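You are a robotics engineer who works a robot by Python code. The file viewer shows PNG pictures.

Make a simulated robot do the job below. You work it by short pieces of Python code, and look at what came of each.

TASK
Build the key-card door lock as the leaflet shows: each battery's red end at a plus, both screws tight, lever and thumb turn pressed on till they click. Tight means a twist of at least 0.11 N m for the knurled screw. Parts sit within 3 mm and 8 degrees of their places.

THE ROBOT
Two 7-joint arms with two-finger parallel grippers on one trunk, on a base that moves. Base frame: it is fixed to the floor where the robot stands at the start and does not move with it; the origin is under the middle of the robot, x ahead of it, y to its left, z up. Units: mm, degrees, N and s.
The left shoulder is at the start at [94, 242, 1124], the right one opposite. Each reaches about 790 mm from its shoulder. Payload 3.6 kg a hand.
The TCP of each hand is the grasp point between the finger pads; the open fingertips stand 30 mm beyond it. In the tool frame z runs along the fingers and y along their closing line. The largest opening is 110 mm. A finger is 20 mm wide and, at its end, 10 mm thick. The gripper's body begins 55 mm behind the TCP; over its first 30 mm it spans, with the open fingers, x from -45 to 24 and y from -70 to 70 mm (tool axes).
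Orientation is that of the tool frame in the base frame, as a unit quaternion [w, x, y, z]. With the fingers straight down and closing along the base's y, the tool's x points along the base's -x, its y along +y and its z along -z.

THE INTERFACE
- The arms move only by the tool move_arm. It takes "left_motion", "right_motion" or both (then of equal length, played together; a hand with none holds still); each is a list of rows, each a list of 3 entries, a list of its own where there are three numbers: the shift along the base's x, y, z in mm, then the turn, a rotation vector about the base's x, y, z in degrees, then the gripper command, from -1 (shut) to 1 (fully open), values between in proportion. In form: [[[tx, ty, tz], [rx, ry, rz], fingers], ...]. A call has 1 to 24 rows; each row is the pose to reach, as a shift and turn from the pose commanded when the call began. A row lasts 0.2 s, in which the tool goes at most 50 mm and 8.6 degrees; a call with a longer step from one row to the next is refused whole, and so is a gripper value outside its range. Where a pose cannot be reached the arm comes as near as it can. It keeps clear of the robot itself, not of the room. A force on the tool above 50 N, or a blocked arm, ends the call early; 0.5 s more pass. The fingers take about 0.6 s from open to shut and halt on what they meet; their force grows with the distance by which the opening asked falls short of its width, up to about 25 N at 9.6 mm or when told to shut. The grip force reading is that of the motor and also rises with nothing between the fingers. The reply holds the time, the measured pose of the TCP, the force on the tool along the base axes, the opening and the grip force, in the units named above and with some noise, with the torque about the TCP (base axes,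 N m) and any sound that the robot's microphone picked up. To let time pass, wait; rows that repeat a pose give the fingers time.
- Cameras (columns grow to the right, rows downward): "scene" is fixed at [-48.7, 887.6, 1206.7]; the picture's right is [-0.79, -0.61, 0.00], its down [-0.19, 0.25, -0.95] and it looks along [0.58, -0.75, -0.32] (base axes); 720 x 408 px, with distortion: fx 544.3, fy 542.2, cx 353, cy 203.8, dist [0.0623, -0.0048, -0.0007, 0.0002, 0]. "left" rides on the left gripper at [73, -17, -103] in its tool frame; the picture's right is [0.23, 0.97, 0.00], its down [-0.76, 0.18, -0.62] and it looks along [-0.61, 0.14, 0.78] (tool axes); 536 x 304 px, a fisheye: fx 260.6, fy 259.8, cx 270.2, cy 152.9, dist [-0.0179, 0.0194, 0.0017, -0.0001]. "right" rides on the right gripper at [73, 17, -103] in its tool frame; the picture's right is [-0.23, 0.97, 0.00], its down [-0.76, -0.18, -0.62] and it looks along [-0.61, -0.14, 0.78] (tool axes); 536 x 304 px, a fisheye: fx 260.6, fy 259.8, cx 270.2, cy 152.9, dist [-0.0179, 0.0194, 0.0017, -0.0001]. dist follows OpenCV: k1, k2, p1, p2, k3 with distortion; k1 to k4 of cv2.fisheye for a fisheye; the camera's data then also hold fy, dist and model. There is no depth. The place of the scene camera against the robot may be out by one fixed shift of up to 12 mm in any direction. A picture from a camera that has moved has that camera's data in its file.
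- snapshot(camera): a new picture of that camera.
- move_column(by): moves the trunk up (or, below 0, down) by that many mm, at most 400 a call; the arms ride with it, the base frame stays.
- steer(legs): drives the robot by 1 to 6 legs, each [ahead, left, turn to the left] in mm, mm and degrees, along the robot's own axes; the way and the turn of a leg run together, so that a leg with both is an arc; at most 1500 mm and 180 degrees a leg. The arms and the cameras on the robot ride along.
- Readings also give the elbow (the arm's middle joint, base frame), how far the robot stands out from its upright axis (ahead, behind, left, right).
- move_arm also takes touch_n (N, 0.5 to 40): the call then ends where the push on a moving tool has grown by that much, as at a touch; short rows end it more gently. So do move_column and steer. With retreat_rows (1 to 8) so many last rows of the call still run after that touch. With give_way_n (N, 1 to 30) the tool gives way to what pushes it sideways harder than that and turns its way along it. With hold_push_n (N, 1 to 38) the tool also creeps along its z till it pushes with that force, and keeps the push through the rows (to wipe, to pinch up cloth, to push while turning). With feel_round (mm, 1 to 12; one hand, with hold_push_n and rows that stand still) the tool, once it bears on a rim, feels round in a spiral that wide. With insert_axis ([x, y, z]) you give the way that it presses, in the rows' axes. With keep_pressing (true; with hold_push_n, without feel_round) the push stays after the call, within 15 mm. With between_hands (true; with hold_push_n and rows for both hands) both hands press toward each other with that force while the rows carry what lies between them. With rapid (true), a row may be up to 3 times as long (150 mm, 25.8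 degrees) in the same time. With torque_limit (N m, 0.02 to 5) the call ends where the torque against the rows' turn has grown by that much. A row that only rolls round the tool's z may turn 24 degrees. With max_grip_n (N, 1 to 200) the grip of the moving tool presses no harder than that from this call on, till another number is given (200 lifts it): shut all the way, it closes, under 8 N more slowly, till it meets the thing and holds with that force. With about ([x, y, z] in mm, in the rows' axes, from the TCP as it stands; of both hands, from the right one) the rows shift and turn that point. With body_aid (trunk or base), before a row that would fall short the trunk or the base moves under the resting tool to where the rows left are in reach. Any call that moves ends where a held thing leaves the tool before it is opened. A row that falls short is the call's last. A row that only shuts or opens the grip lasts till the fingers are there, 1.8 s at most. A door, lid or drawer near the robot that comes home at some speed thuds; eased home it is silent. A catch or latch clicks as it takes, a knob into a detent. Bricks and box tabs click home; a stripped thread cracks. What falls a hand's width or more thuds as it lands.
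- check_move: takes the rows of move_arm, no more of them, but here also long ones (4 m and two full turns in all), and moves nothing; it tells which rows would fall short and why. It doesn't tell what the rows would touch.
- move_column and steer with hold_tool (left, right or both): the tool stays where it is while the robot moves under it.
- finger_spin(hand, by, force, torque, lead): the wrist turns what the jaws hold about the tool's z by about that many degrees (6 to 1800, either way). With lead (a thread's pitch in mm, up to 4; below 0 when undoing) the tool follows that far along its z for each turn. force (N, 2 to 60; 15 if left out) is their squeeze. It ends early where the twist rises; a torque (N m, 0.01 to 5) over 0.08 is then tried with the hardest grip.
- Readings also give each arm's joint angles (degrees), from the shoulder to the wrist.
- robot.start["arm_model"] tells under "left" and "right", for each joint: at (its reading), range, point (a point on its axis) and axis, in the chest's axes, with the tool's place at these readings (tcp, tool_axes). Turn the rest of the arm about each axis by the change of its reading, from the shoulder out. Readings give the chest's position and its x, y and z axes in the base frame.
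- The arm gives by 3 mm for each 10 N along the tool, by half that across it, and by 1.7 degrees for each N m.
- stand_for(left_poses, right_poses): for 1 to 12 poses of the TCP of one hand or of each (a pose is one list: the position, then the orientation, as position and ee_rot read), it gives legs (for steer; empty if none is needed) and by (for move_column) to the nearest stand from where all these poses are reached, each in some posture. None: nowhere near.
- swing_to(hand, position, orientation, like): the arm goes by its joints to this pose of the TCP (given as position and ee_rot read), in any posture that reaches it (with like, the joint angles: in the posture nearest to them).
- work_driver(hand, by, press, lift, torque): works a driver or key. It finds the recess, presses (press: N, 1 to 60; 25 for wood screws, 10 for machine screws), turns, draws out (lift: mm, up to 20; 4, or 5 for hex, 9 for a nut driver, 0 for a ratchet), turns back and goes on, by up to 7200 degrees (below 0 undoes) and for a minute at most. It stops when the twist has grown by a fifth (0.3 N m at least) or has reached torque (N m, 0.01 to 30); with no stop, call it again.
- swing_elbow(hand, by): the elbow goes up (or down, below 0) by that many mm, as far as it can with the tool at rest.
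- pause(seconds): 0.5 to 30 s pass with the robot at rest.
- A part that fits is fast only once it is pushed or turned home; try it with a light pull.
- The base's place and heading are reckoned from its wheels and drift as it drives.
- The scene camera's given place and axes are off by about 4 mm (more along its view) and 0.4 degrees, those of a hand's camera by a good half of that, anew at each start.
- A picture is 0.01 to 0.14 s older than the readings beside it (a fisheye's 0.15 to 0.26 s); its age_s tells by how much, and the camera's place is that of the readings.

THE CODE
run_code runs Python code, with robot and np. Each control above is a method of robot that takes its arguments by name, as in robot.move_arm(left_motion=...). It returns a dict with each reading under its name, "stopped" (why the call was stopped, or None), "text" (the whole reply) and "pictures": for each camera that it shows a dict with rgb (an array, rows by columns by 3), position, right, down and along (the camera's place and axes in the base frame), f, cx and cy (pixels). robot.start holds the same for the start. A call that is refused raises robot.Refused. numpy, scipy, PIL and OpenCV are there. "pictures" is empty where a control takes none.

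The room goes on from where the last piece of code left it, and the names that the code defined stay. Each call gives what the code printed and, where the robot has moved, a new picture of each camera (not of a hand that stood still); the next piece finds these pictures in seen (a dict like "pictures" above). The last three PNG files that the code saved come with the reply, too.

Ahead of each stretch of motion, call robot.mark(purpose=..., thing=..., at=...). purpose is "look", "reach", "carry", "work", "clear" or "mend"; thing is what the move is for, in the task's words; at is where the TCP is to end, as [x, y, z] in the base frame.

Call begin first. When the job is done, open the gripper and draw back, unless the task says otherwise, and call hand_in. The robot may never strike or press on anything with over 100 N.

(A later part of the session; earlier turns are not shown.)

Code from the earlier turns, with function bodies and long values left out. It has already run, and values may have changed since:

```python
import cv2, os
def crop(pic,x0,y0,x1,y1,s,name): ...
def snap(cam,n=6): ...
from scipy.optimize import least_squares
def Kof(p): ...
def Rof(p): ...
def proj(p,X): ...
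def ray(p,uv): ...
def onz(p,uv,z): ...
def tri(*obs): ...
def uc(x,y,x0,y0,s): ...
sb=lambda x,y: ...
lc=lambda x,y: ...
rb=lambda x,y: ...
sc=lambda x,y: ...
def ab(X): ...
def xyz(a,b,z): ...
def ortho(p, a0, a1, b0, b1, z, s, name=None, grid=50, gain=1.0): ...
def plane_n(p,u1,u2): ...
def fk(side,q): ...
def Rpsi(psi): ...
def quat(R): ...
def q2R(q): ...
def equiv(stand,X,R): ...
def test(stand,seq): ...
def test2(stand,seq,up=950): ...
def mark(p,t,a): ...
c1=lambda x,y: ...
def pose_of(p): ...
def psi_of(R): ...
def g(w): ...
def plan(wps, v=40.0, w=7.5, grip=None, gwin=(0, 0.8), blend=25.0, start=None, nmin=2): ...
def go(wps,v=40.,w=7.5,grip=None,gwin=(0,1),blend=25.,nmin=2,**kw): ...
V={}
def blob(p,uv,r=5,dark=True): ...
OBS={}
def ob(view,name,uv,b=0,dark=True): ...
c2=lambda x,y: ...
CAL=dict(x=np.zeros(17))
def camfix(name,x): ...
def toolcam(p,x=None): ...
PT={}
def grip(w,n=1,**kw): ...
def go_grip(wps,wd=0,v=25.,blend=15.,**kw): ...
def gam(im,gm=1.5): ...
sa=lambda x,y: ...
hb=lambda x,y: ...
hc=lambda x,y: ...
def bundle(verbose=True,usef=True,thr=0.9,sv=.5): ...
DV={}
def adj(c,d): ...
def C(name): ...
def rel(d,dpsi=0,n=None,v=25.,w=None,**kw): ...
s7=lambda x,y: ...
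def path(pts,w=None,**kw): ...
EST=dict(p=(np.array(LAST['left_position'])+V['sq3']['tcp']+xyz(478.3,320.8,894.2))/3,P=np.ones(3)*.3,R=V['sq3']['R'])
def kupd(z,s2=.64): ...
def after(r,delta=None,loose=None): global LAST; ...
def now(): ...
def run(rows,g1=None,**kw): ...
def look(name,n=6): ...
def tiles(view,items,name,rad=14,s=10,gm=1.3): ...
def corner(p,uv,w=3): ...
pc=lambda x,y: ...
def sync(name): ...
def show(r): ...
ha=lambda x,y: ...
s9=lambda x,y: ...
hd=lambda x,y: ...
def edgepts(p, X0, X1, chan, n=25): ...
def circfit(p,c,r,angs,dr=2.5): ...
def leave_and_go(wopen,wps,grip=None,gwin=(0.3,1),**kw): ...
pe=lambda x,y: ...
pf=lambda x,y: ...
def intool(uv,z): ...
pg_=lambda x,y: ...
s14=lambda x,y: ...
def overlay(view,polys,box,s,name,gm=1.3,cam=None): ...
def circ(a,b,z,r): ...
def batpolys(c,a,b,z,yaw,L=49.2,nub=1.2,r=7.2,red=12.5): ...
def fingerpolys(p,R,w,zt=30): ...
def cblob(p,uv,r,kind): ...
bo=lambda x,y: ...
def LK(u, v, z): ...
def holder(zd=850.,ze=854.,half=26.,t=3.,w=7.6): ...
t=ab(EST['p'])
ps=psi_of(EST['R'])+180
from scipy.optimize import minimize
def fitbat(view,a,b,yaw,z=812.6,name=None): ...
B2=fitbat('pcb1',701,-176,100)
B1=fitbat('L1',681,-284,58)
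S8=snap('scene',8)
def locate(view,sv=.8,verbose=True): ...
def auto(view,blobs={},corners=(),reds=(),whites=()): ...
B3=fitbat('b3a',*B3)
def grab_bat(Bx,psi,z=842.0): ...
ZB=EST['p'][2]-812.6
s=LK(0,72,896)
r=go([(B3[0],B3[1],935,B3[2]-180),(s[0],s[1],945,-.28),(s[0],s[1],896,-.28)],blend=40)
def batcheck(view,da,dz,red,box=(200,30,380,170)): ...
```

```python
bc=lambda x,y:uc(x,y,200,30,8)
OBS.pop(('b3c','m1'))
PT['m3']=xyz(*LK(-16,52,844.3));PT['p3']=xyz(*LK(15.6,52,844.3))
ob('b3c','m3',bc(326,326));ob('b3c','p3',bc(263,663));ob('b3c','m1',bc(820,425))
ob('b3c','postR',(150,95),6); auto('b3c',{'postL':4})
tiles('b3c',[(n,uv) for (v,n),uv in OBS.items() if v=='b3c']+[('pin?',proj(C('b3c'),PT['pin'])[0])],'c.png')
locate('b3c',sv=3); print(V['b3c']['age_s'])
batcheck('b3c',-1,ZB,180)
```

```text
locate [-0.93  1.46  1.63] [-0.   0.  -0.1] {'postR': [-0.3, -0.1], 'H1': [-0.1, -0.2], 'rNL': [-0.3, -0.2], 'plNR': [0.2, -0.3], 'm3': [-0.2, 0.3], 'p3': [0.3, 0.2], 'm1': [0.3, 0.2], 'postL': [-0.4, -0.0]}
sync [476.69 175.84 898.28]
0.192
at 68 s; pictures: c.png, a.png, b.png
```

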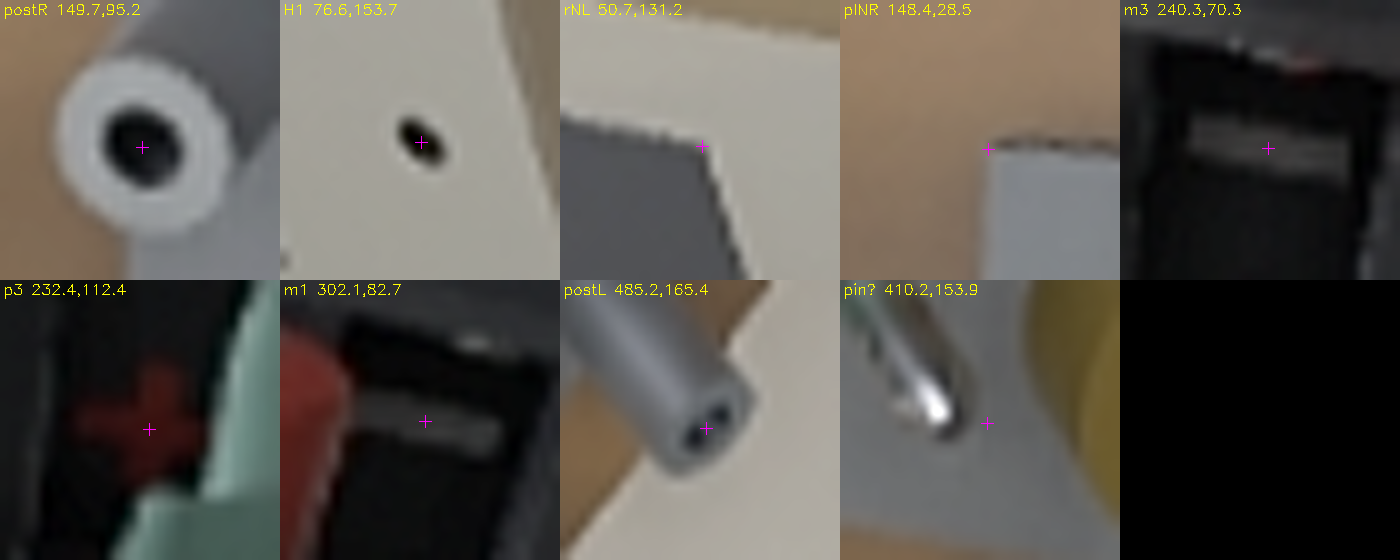

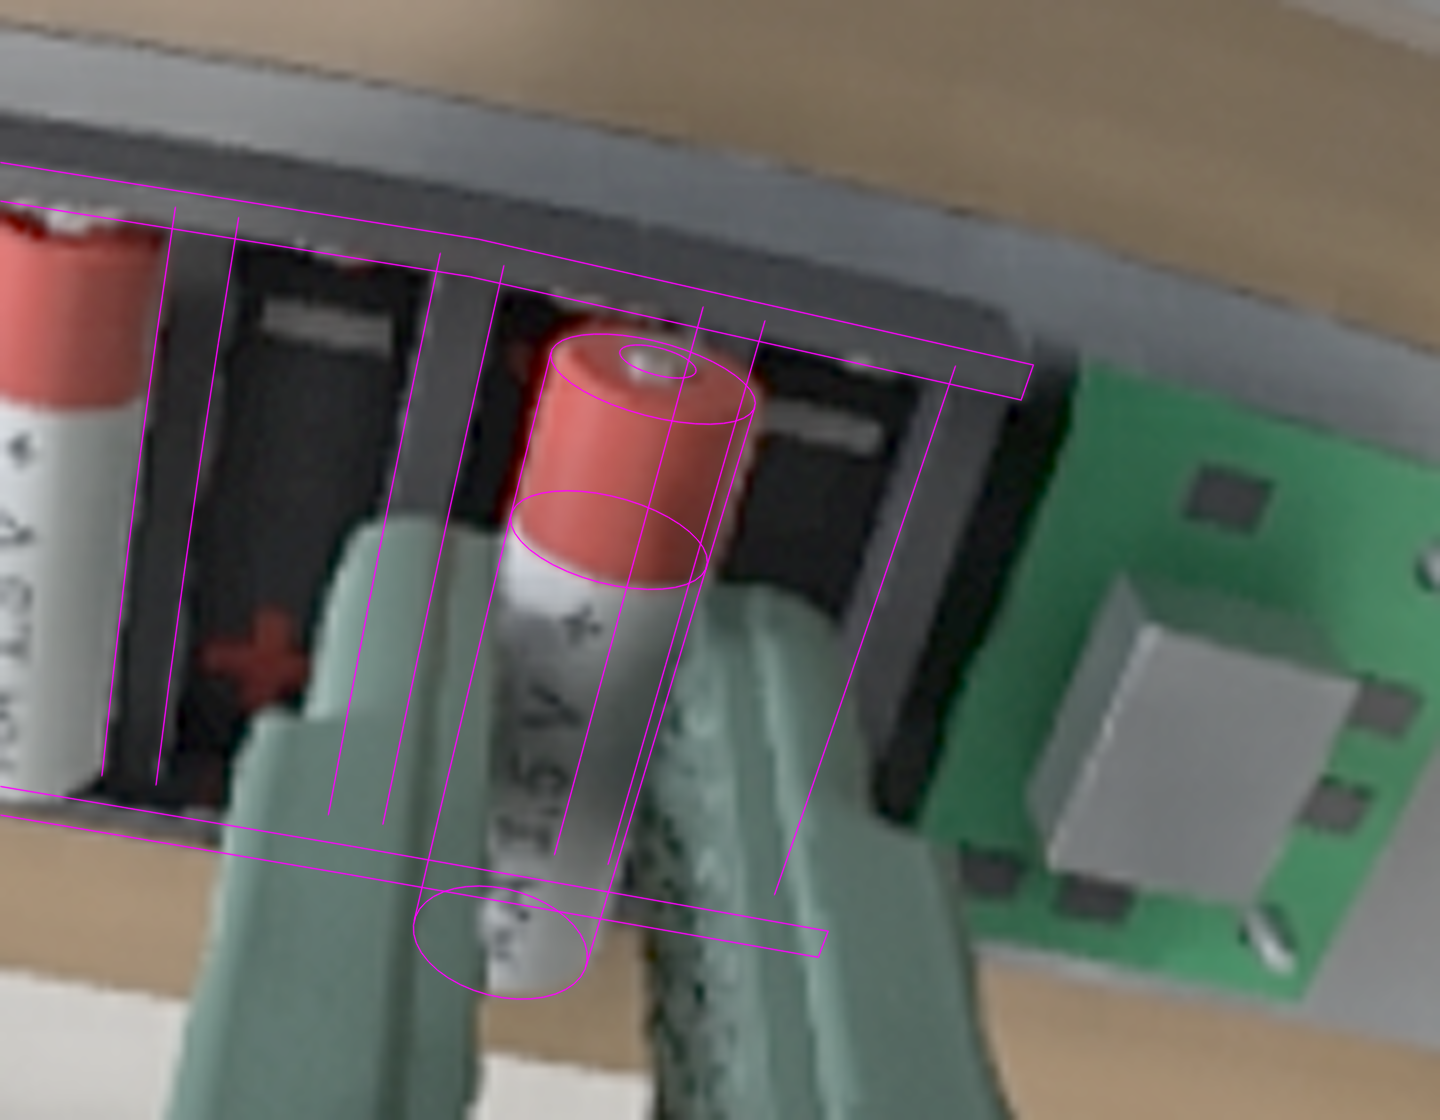

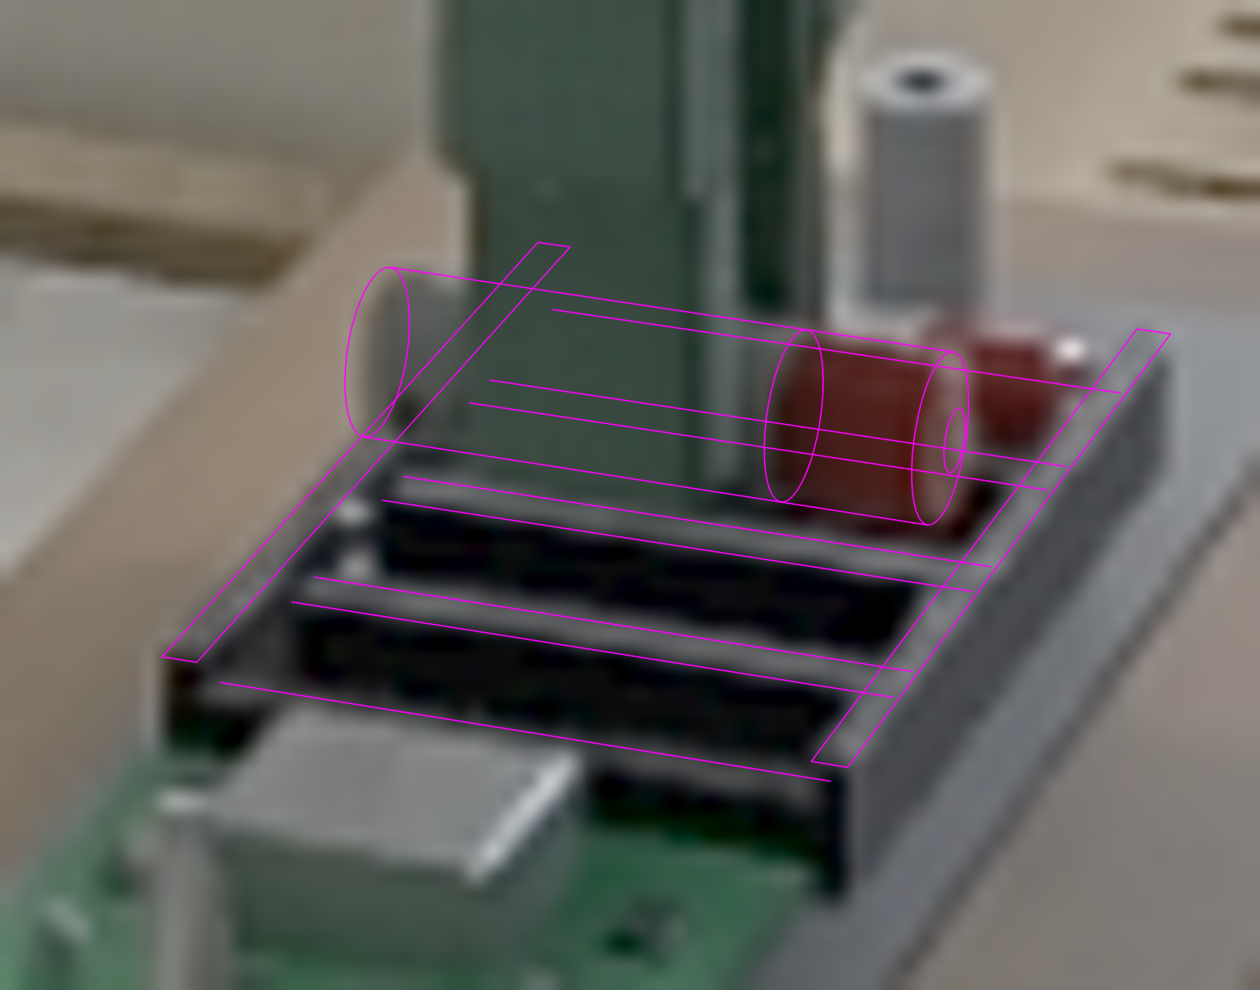

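```python
r=path([(1.7,-1.4,-3,.2),(3.2,-2.7,-5,.4)])
p=look('b3d')
def track(view,ref,names,r=7,srch=9):
    # follow landmarks from a nearby view by template matching
    A_=gam(V[ref]['rgb'],1.6).astype(np.float32);B_=gam(V[view]['rgb'],1.6).astype(np.float32)
    for n in names:
        u0=OBS[(ref,n)]; u1=u0+proj(C(view),PT[n])[0]-proj(C(ref),PT[n])[0]
        t=cv2.getRectSubPix(A_,(2*r+1,2*r+1),tuple(map(float,u0))); w=cv2.getRectSubPix(B_,(2*(r+srch)+1,)*2,tuple(map(float,u1)))
        m=cv2.matchTemplate(w,t,cv2.TM_CCOEFF_NORMED); m=cv2.resize(m,None,fx=10,fy=10,interpolation=cv2.INTER_CUBIC)
        _,mx,_,l=cv2.minMaxLoc(m)
        if mx>.75: ob(view,n,u1+(np.array(l)+.5)/10-.5-srch)
track('b3d','b3c',['postR','H1','rNL','plNR','m3','postL']); locate('b3d',sv=2)
batcheck('b3d',-1.3,ZB,180); print(LK(0,72,851))
```

```text
stop:  | est [480.11 172.71 892.58] read [481.14 172.62 892.1 ] psi -0.3 tilt [0.18 0.06] 
   F [-0.35 -0.1  -0.1 ] M [ 0.01 -0.    0.01] w 12.8 gf 24.7 q [69.8, 136.3, -91.4, 122.7, 116.0, -67.5, 47.0] elbow [ 248.  264. 1231.] t 69.1
locate [-1.41  0.53  0.59] [-0.01 -0.   -0.03] {'postR': [-0.3, -0.1], 'H1': [-0.0, -0.1], 'rNL': [-0.2, 0.1], 'plNR': [0.2, -0.1], 'm3': [0.2, 0.3], 'postL': [-0.1, -0.1]}
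sync [478.7  173.25 893.17]
(np.float64(478.6419133547952), np.float64(173.14421866267088), 851)
at 69 s; pictures: scene, left, a.png, b.png
```

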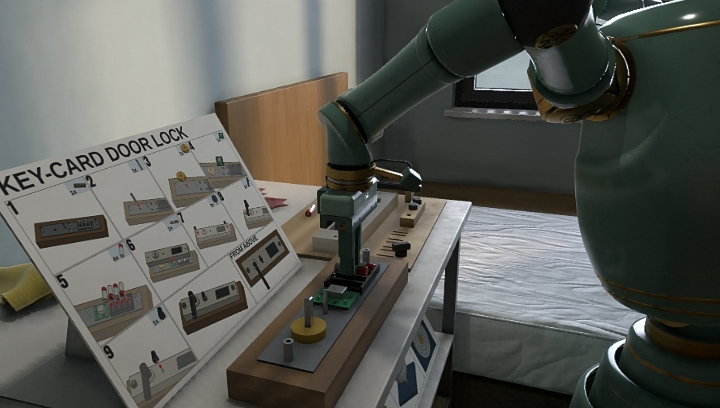

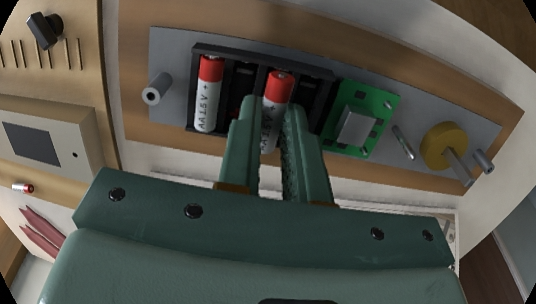

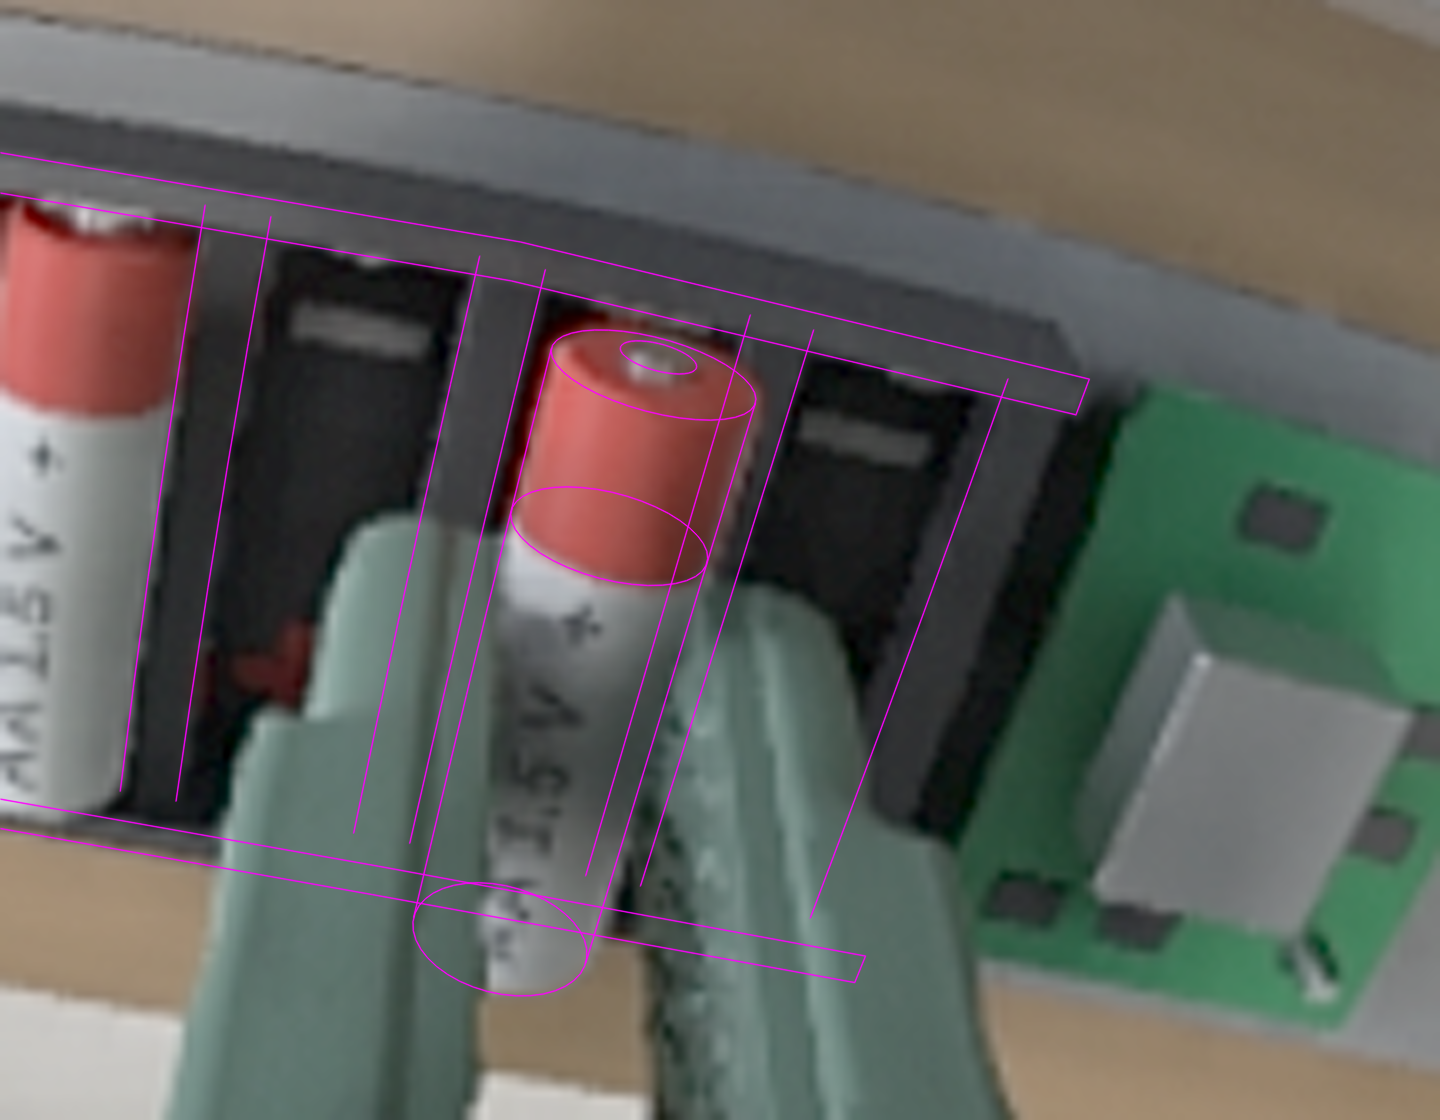

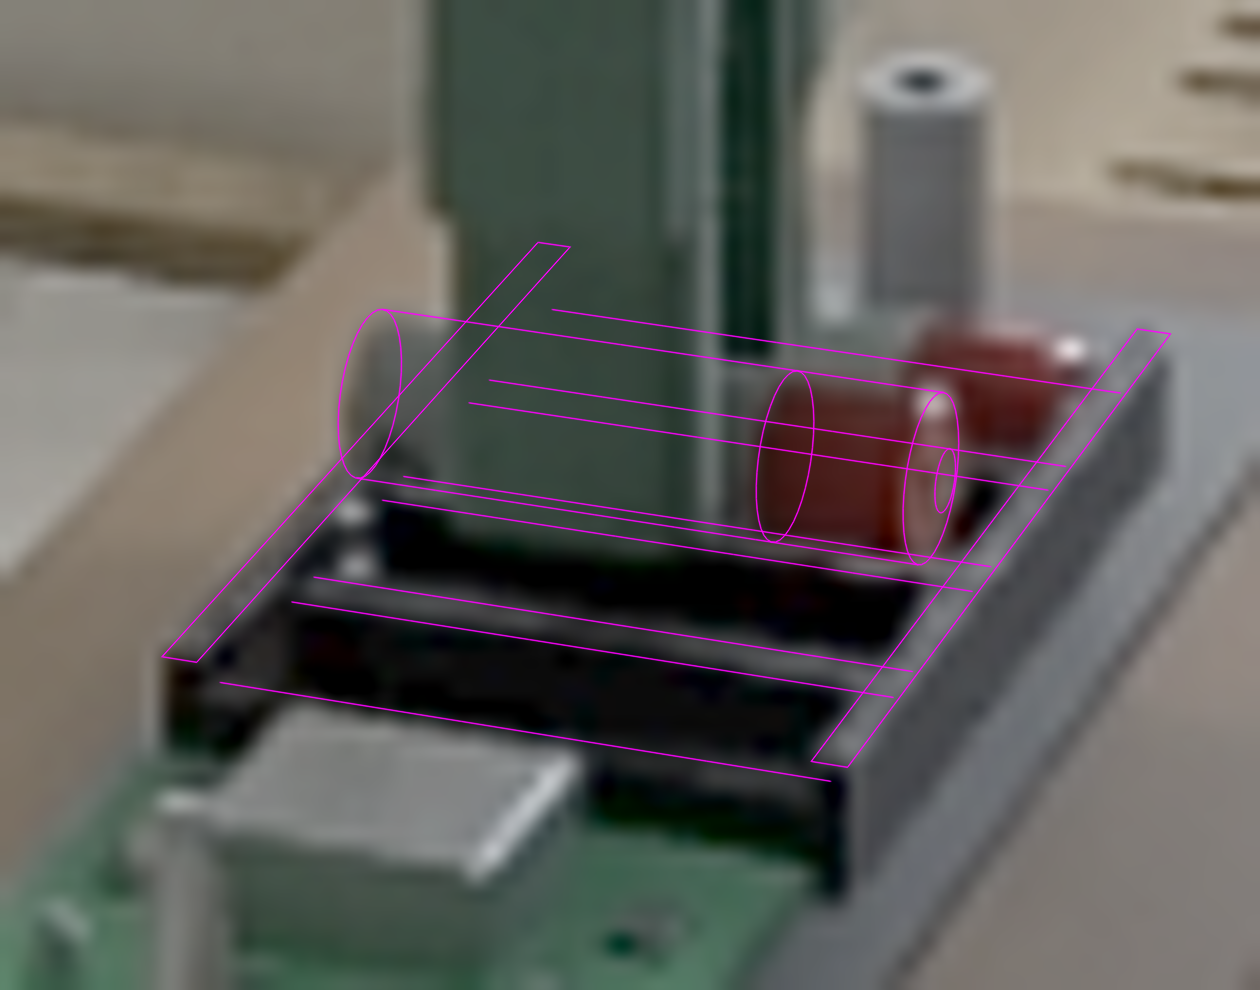

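```python
mark('carry','battery',xyz(479.8,173.2,882))
r=path([(0.9,0,-2.0*i) for i in range(1,9)],touch_n=3)
p=look('b3e'); overlay('b3e',[],(200,30,400,180),6,'a.png',gm=1.8)
S8=snap('scene',8);overlay(S8,[],(315,245,385,300),14,'b.png',cam=C('S'),gm=1.8)
```

```text
stop: stopped in row 7 (left hand): the force on the tool changed by as much as was asked; the commanded pose now li | est [480.89 171.88 882.15] read [480.79 170.84 881.  ] psi -0.4 tilt [0.11 0.12] 
   F [-1.81  0.25  1.3 ] M [-0.04  0.04  0.  ] w 12.8 gf 24.7 q [69.9, 135.0, -92.9, 122.0, 114.5, -66.1, 47.1] elbow [ 255.  263. 1228.] t 71.0
at 71 s; pictures: scene, left, a.png, b.png
```

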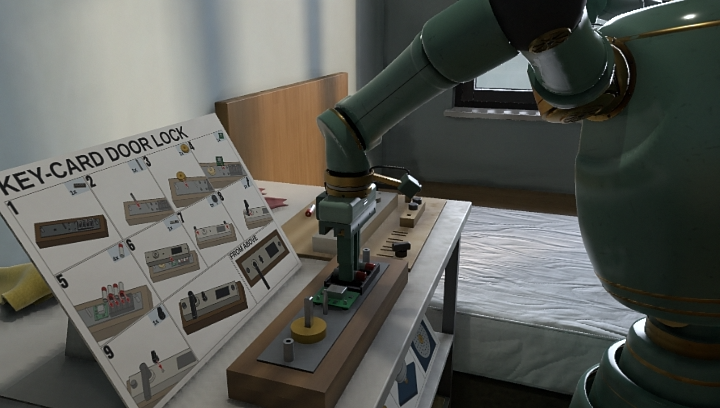

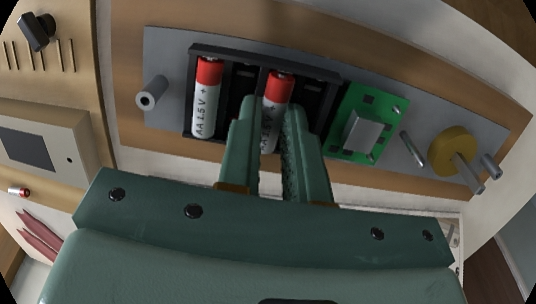

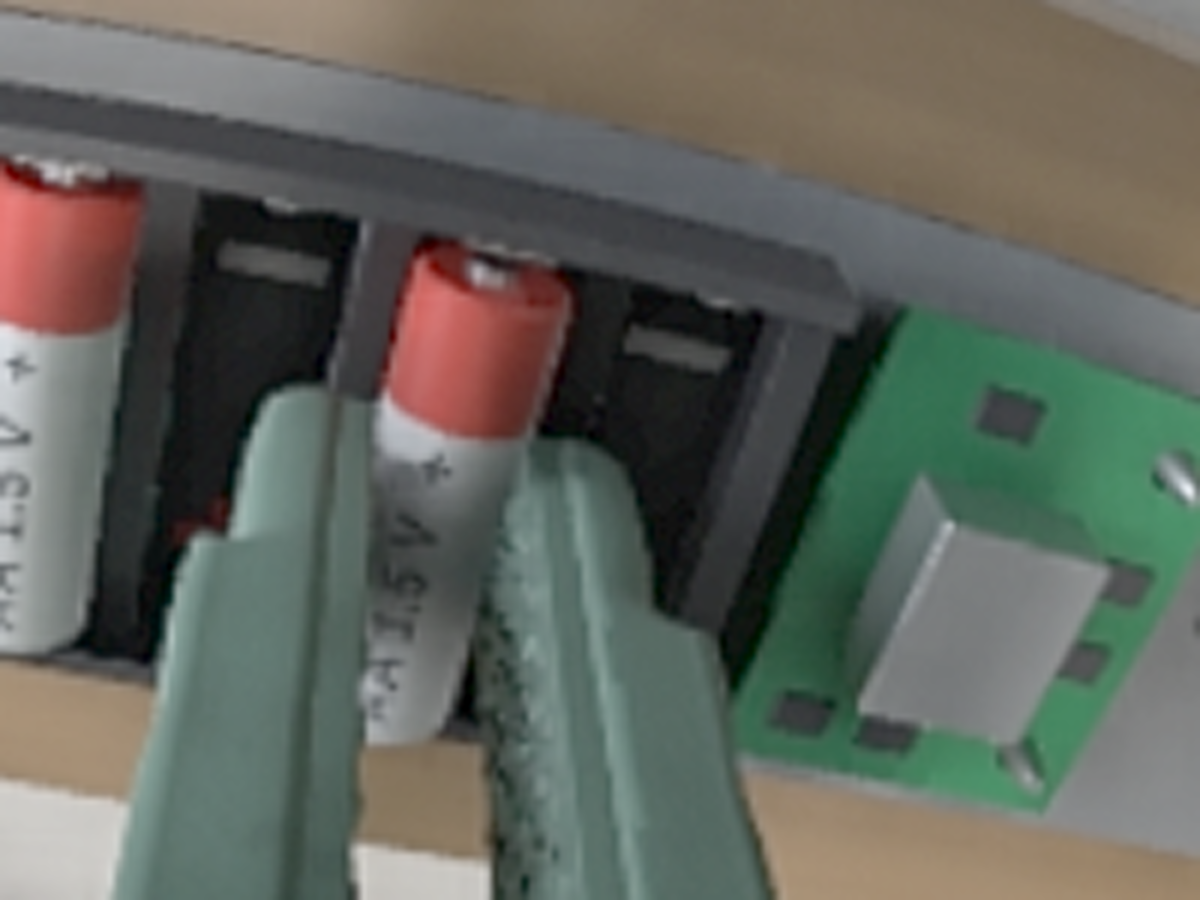

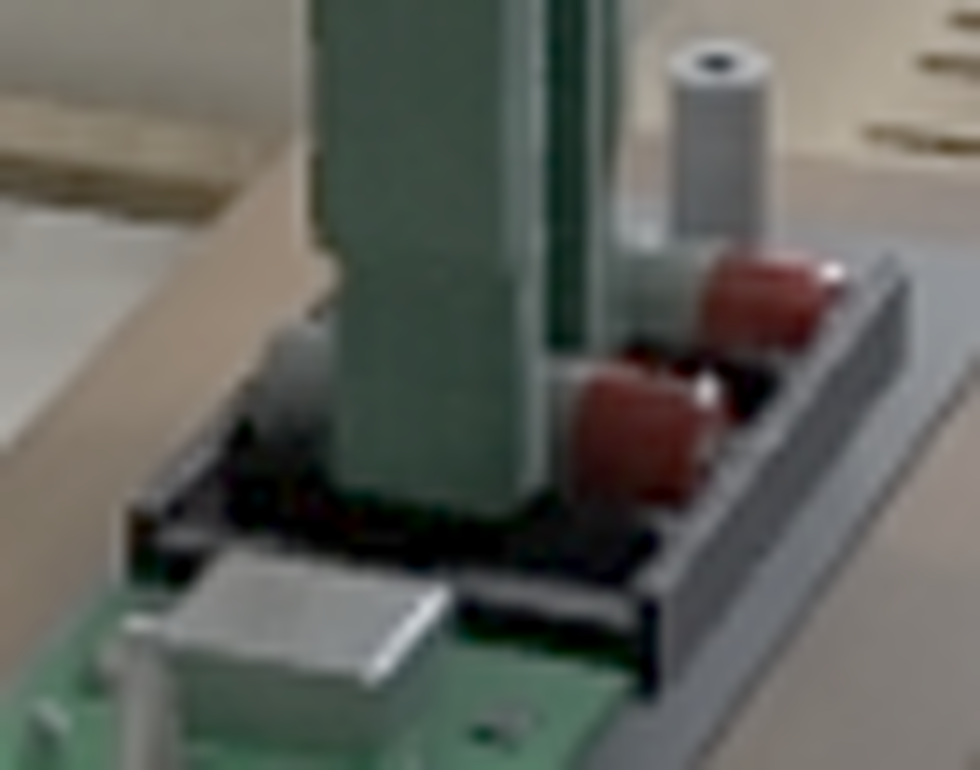

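```python
B2=np.array([701.4,-178.1,102.9]);B1=np.array([680,-283.1,58.6])
mark('clear','battery',xyz(480,173,930))
r=path([(0,0,0.6)]*2,w=22)
mark('reach','battery',xyz(B2[0],B2[1],870))
r=go([(480.5,172.5,945,0),(B2[0],B2[1],930,B2[2]-90),(B2[0],B2[1],870,B2[2]-90)],blend=40,grip=62,gwin=(.3,1))
p=look('b2a'); print(fitbat('b2a',*B2,name='a.png'),fitbat('b2a',*B1))
S8=snap('scene',8);overlay(S8,batpolys(C('S'),*LK(0,32,851),179.7,r=7,L=48.8)+batpolys(C('S'),*LK(0,72,851),179.7,r=7,L=48.8),(320,240,390,298),14,'b.png',cam=C('S'),gm=1.8)
```

```text
stop:  | est [481.49 171.29 883.66] read [482.34 170.78 883.9 ] psi -0.3 tilt [0.06 0.1 ] 
   F [-0.19 -1.62 -0.1 ] M [-0.04  0.01  0.01] w 22.1 gf 0.1 q [69.7, 134.9, -92.6, 122.1, 114.6, -66.2, 47.3] elbow [ 254.  264. 1228.] t 71.9
stop:  | est [ 702.6  -177.85  868.47] read [ 703.29 -177.22  866.3 ] psi 13.0 tilt [0.1  0.04] 
   F [-1.01 -0.21  0.6 ] M [-0.    0.02 -0.04] w 62.0 gf 0.1 q [61.2, 51.1, -31.4, 70.7, 104.7, -129.4, 107.4] elbow [ 495.   19. 1010.] t 75.6
[ 700.34 -177.54  102.88] [ 679.07 -282.73   57.79]
at 76 s; pictures: scene, left, a.png, b.png
```

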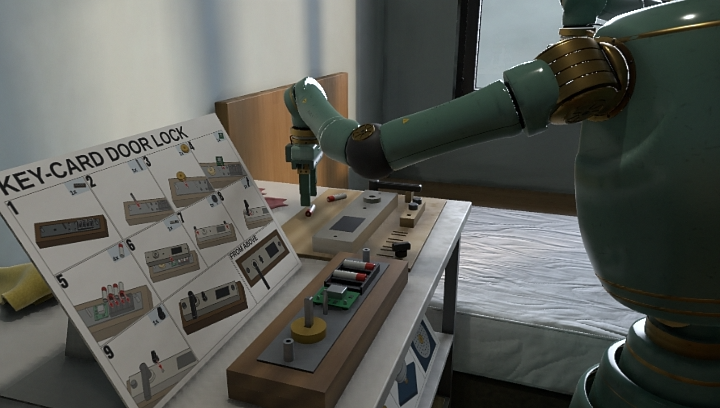

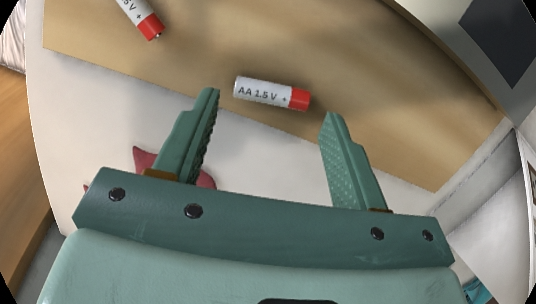

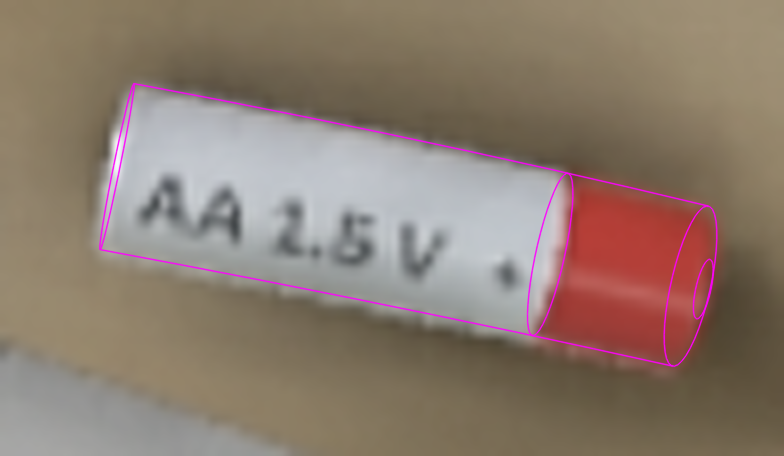

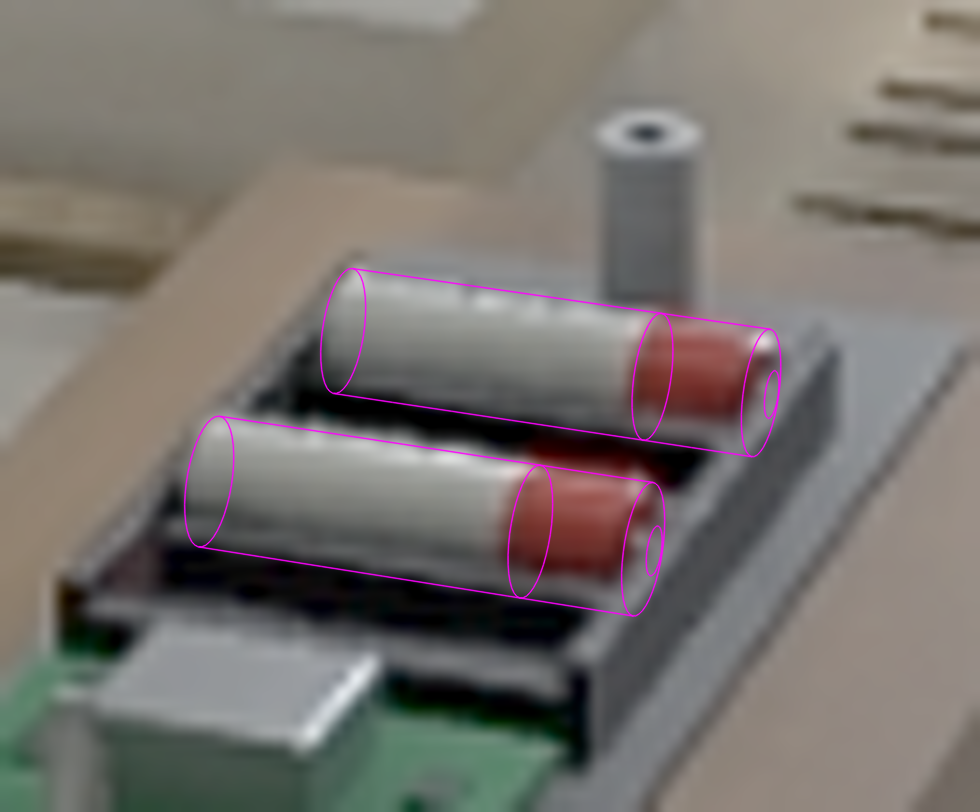

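```python
auto('b2a',{},('rFL','rFR'))
f=fitbat('b2a',*B2); PT['B2']=xyz(B2[0],B2[1],812.6); ob('b2a','B2',proj(C('b2a'),xyz(f[0]+.2,f[1],812.6))[0])
locate('b2a',sv=1.5)
Bx=fitbat('b2a',*B2); print(Bx)
r=grab_bat(Bx+[.2,0,0],Bx[2]-90,z=841.6)
ZB=EST['p'][2]-812.6
p=look('b2b'); overlay('b2b',[],(200,50,360,160),8,'a.png',gm=1.4)
```

```text
locate [ 1.38 -0.03 -0.76] [-0.01  0.   -0.04] {'rFL': [-0.2, -0.3], 'rFR': [0.3, 0.7], 'B2': [-0.3, -0.4]}
sync [ 703.98 -177.88  867.71]
[ 701.45 -177.88  102.61]
stop:  | est [ 701.4  -178.24  841.88] read [ 700.84 -178.66  841.8 ] psi 12.4 tilt [-0.07  0.03] 
   F [ 0.19 -0.06  0.1 ] M [ 0.03 -0.01  0.01] w 49.1 gf 25.1 q [58.5, 50.2, -30.9, 70.1, 100.9, -125.0, 103.9] elbow [488.  16. 998.] t 77.5
at 78 s; pictures: scene, left, a.png
```

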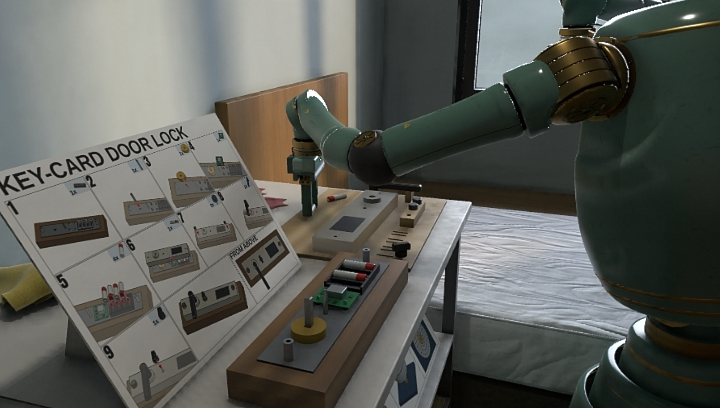

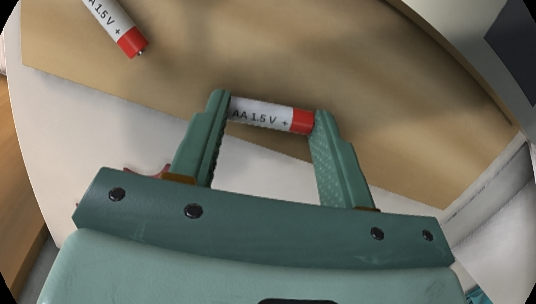

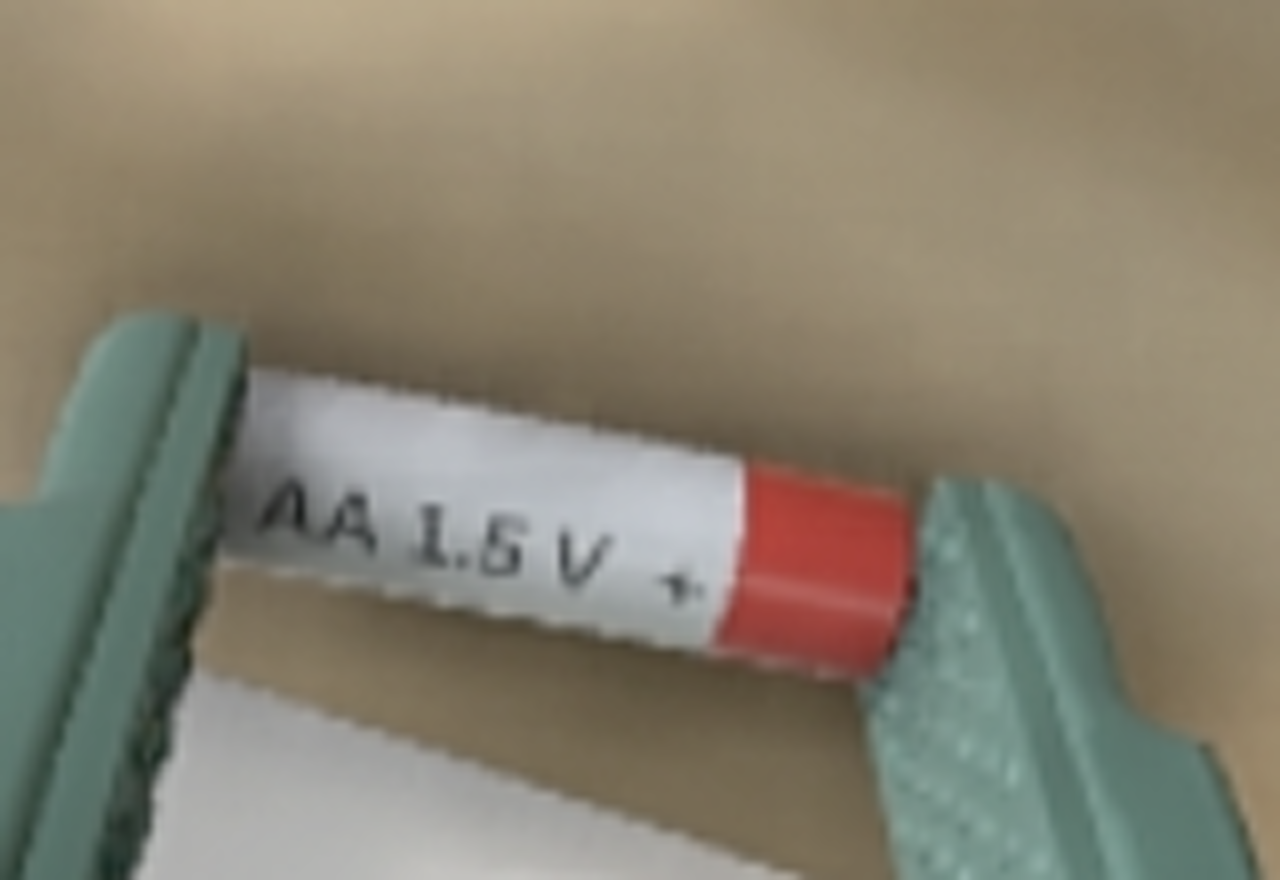

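```python
s=LK(0,52,897)
mark('carry','battery',xyz(*s))
r=go([(701.4,-178,935,12),(s[0],s[1],945,-90.28),(s[0],s[1],897,-90.28)],blend=35)
p=look('b2c')
def batcheck2(view,db,dz,box=(190,10,380,160)):
    t=ab(EST['p']); ps=psi_of(EST['R'])+90
    overlay(view,holder()+batpolys(C(view),t[0],t[1]+db,t[2]-dz,ps,r=7.,L=48.8),box,8,'a.png',gm=1.8)
    S=snap('scene',8)
    overlay(S,holder()+batpolys(C('S'),t[0],t[1]+db,t[2]-dz,ps,r=7.,L=48.8),(320,240,390,295),18,'b.png',cam=C('S'),gm=1.8)
batcheck2('b2c',0,ZB)
```

```text
stop:  | est [477.7  153.05 897.33] read [476.12 152.6  897.2 ] psi -90.1 tilt [-0.44  0.06] 
   F [-0.19 -0.26 -0.4 ] M [-0.01  0.01  0.  ] w 49.1 gf 25.0 q [72.0, 135.7, -89.8, 125.4, 116.2, -71.8, -37.3] elbow [ 247.  266. 1228.] t 81.6
at 82 s; pictures: scene, left, a.png, b.png
```

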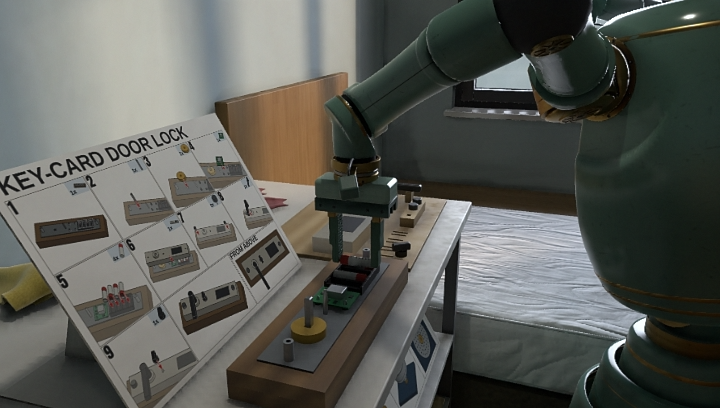

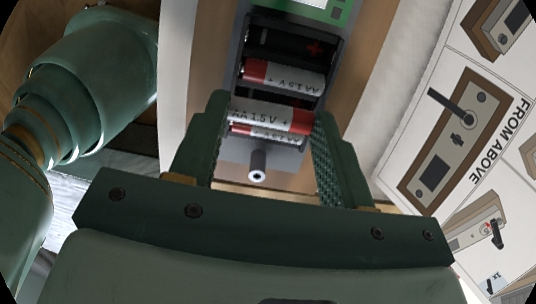

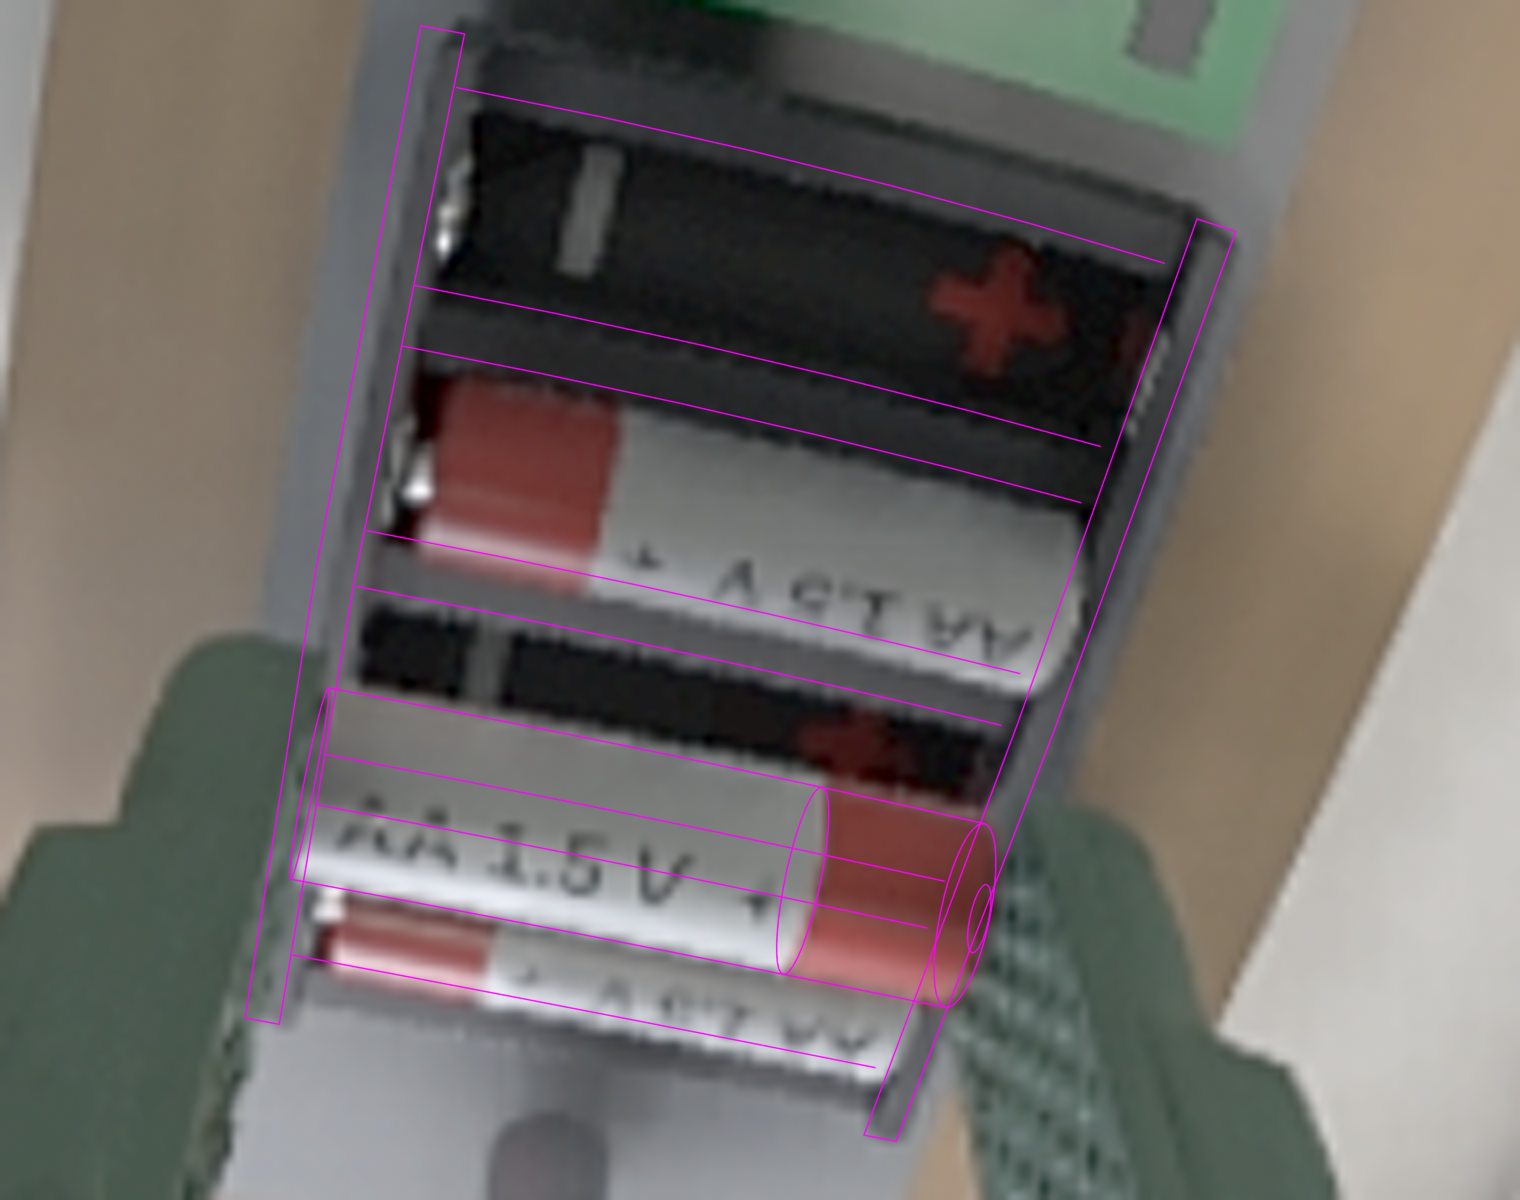

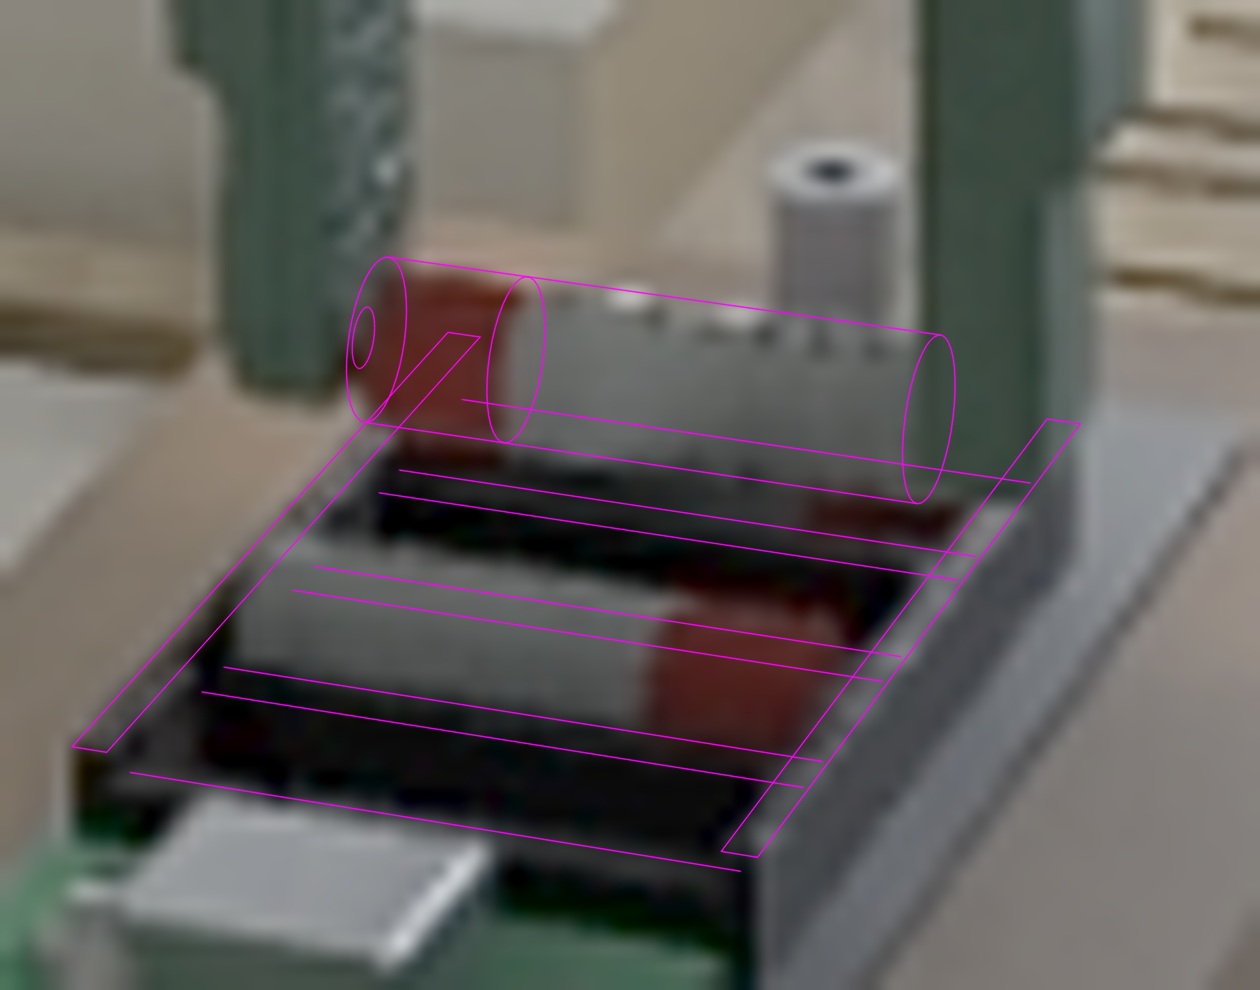

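```python
bd=lambda x,y:uc(x,y,190,10,8)
ob('b2c','p1',bd(998,311));ob('b2c','m1',bd(592,210));ob('b2c','postR',(256.5,175.5),5)
locate('b2c',sv=2)
t=ab(EST['p']+EST['R']@np.array([0,0,ZB])); s=LK(0,52,851); print(t,s)
d=np.array(s)-t
assert np.abs(d[:2]).max()<3.5
mark('carry','battery',xyz(s[0],s[1],886))
r=path([(d[0],d[1],-2.0*i,-90.28-psi_of(EST['R'])) for i in range(1,10)],touch_n=3)
p=look('b2d'); track('b2d','b2c',['p1','m1','postR']); locate('b2d',sv=2); batcheck2('b2d',0,ZB)
```

```text
locate [-1.54  1.01  1.22] [-0.    0.01  0.02] {'p1': [0.0, -0.0], 'm1': [-0.4, -0.1], 'postR': [0.4, 0.1]}
sync [476.17 154.06 898.55]
[475.94 154.09 869.27] (np.float64(478.5425439737567), np.float64(153.14446552104152), 851)
stop: stopped in row 8 (left hand): the force on the tool changed by as much as was asked; the commanded pose now li | est [479.71 152.37 886.68] read [479.82 152.7  886.6 ] psi -90.1 tilt [-0.29  0.08] 
   F [-0.45  0.24  2.1 ] M [ 0.04 -0.03  0.  ] w 49.1 gf 25.0 q [72.0, 134.1, -91.4, 124.8, 114.0, -70.0, -36.9] elbow [ 260.  265. 1220.] t 83.8
locate [-0.91  0.   -0.03] [-0.    0.01  0.02] {'p1': [-0.1, 0.2], 'm1': [-0.3, -0.3], 'postR': [0.5, 0.0]}
sync [478.8  152.38 886.65]
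at 84 s; pictures: scene, left, a.png, b.png
```

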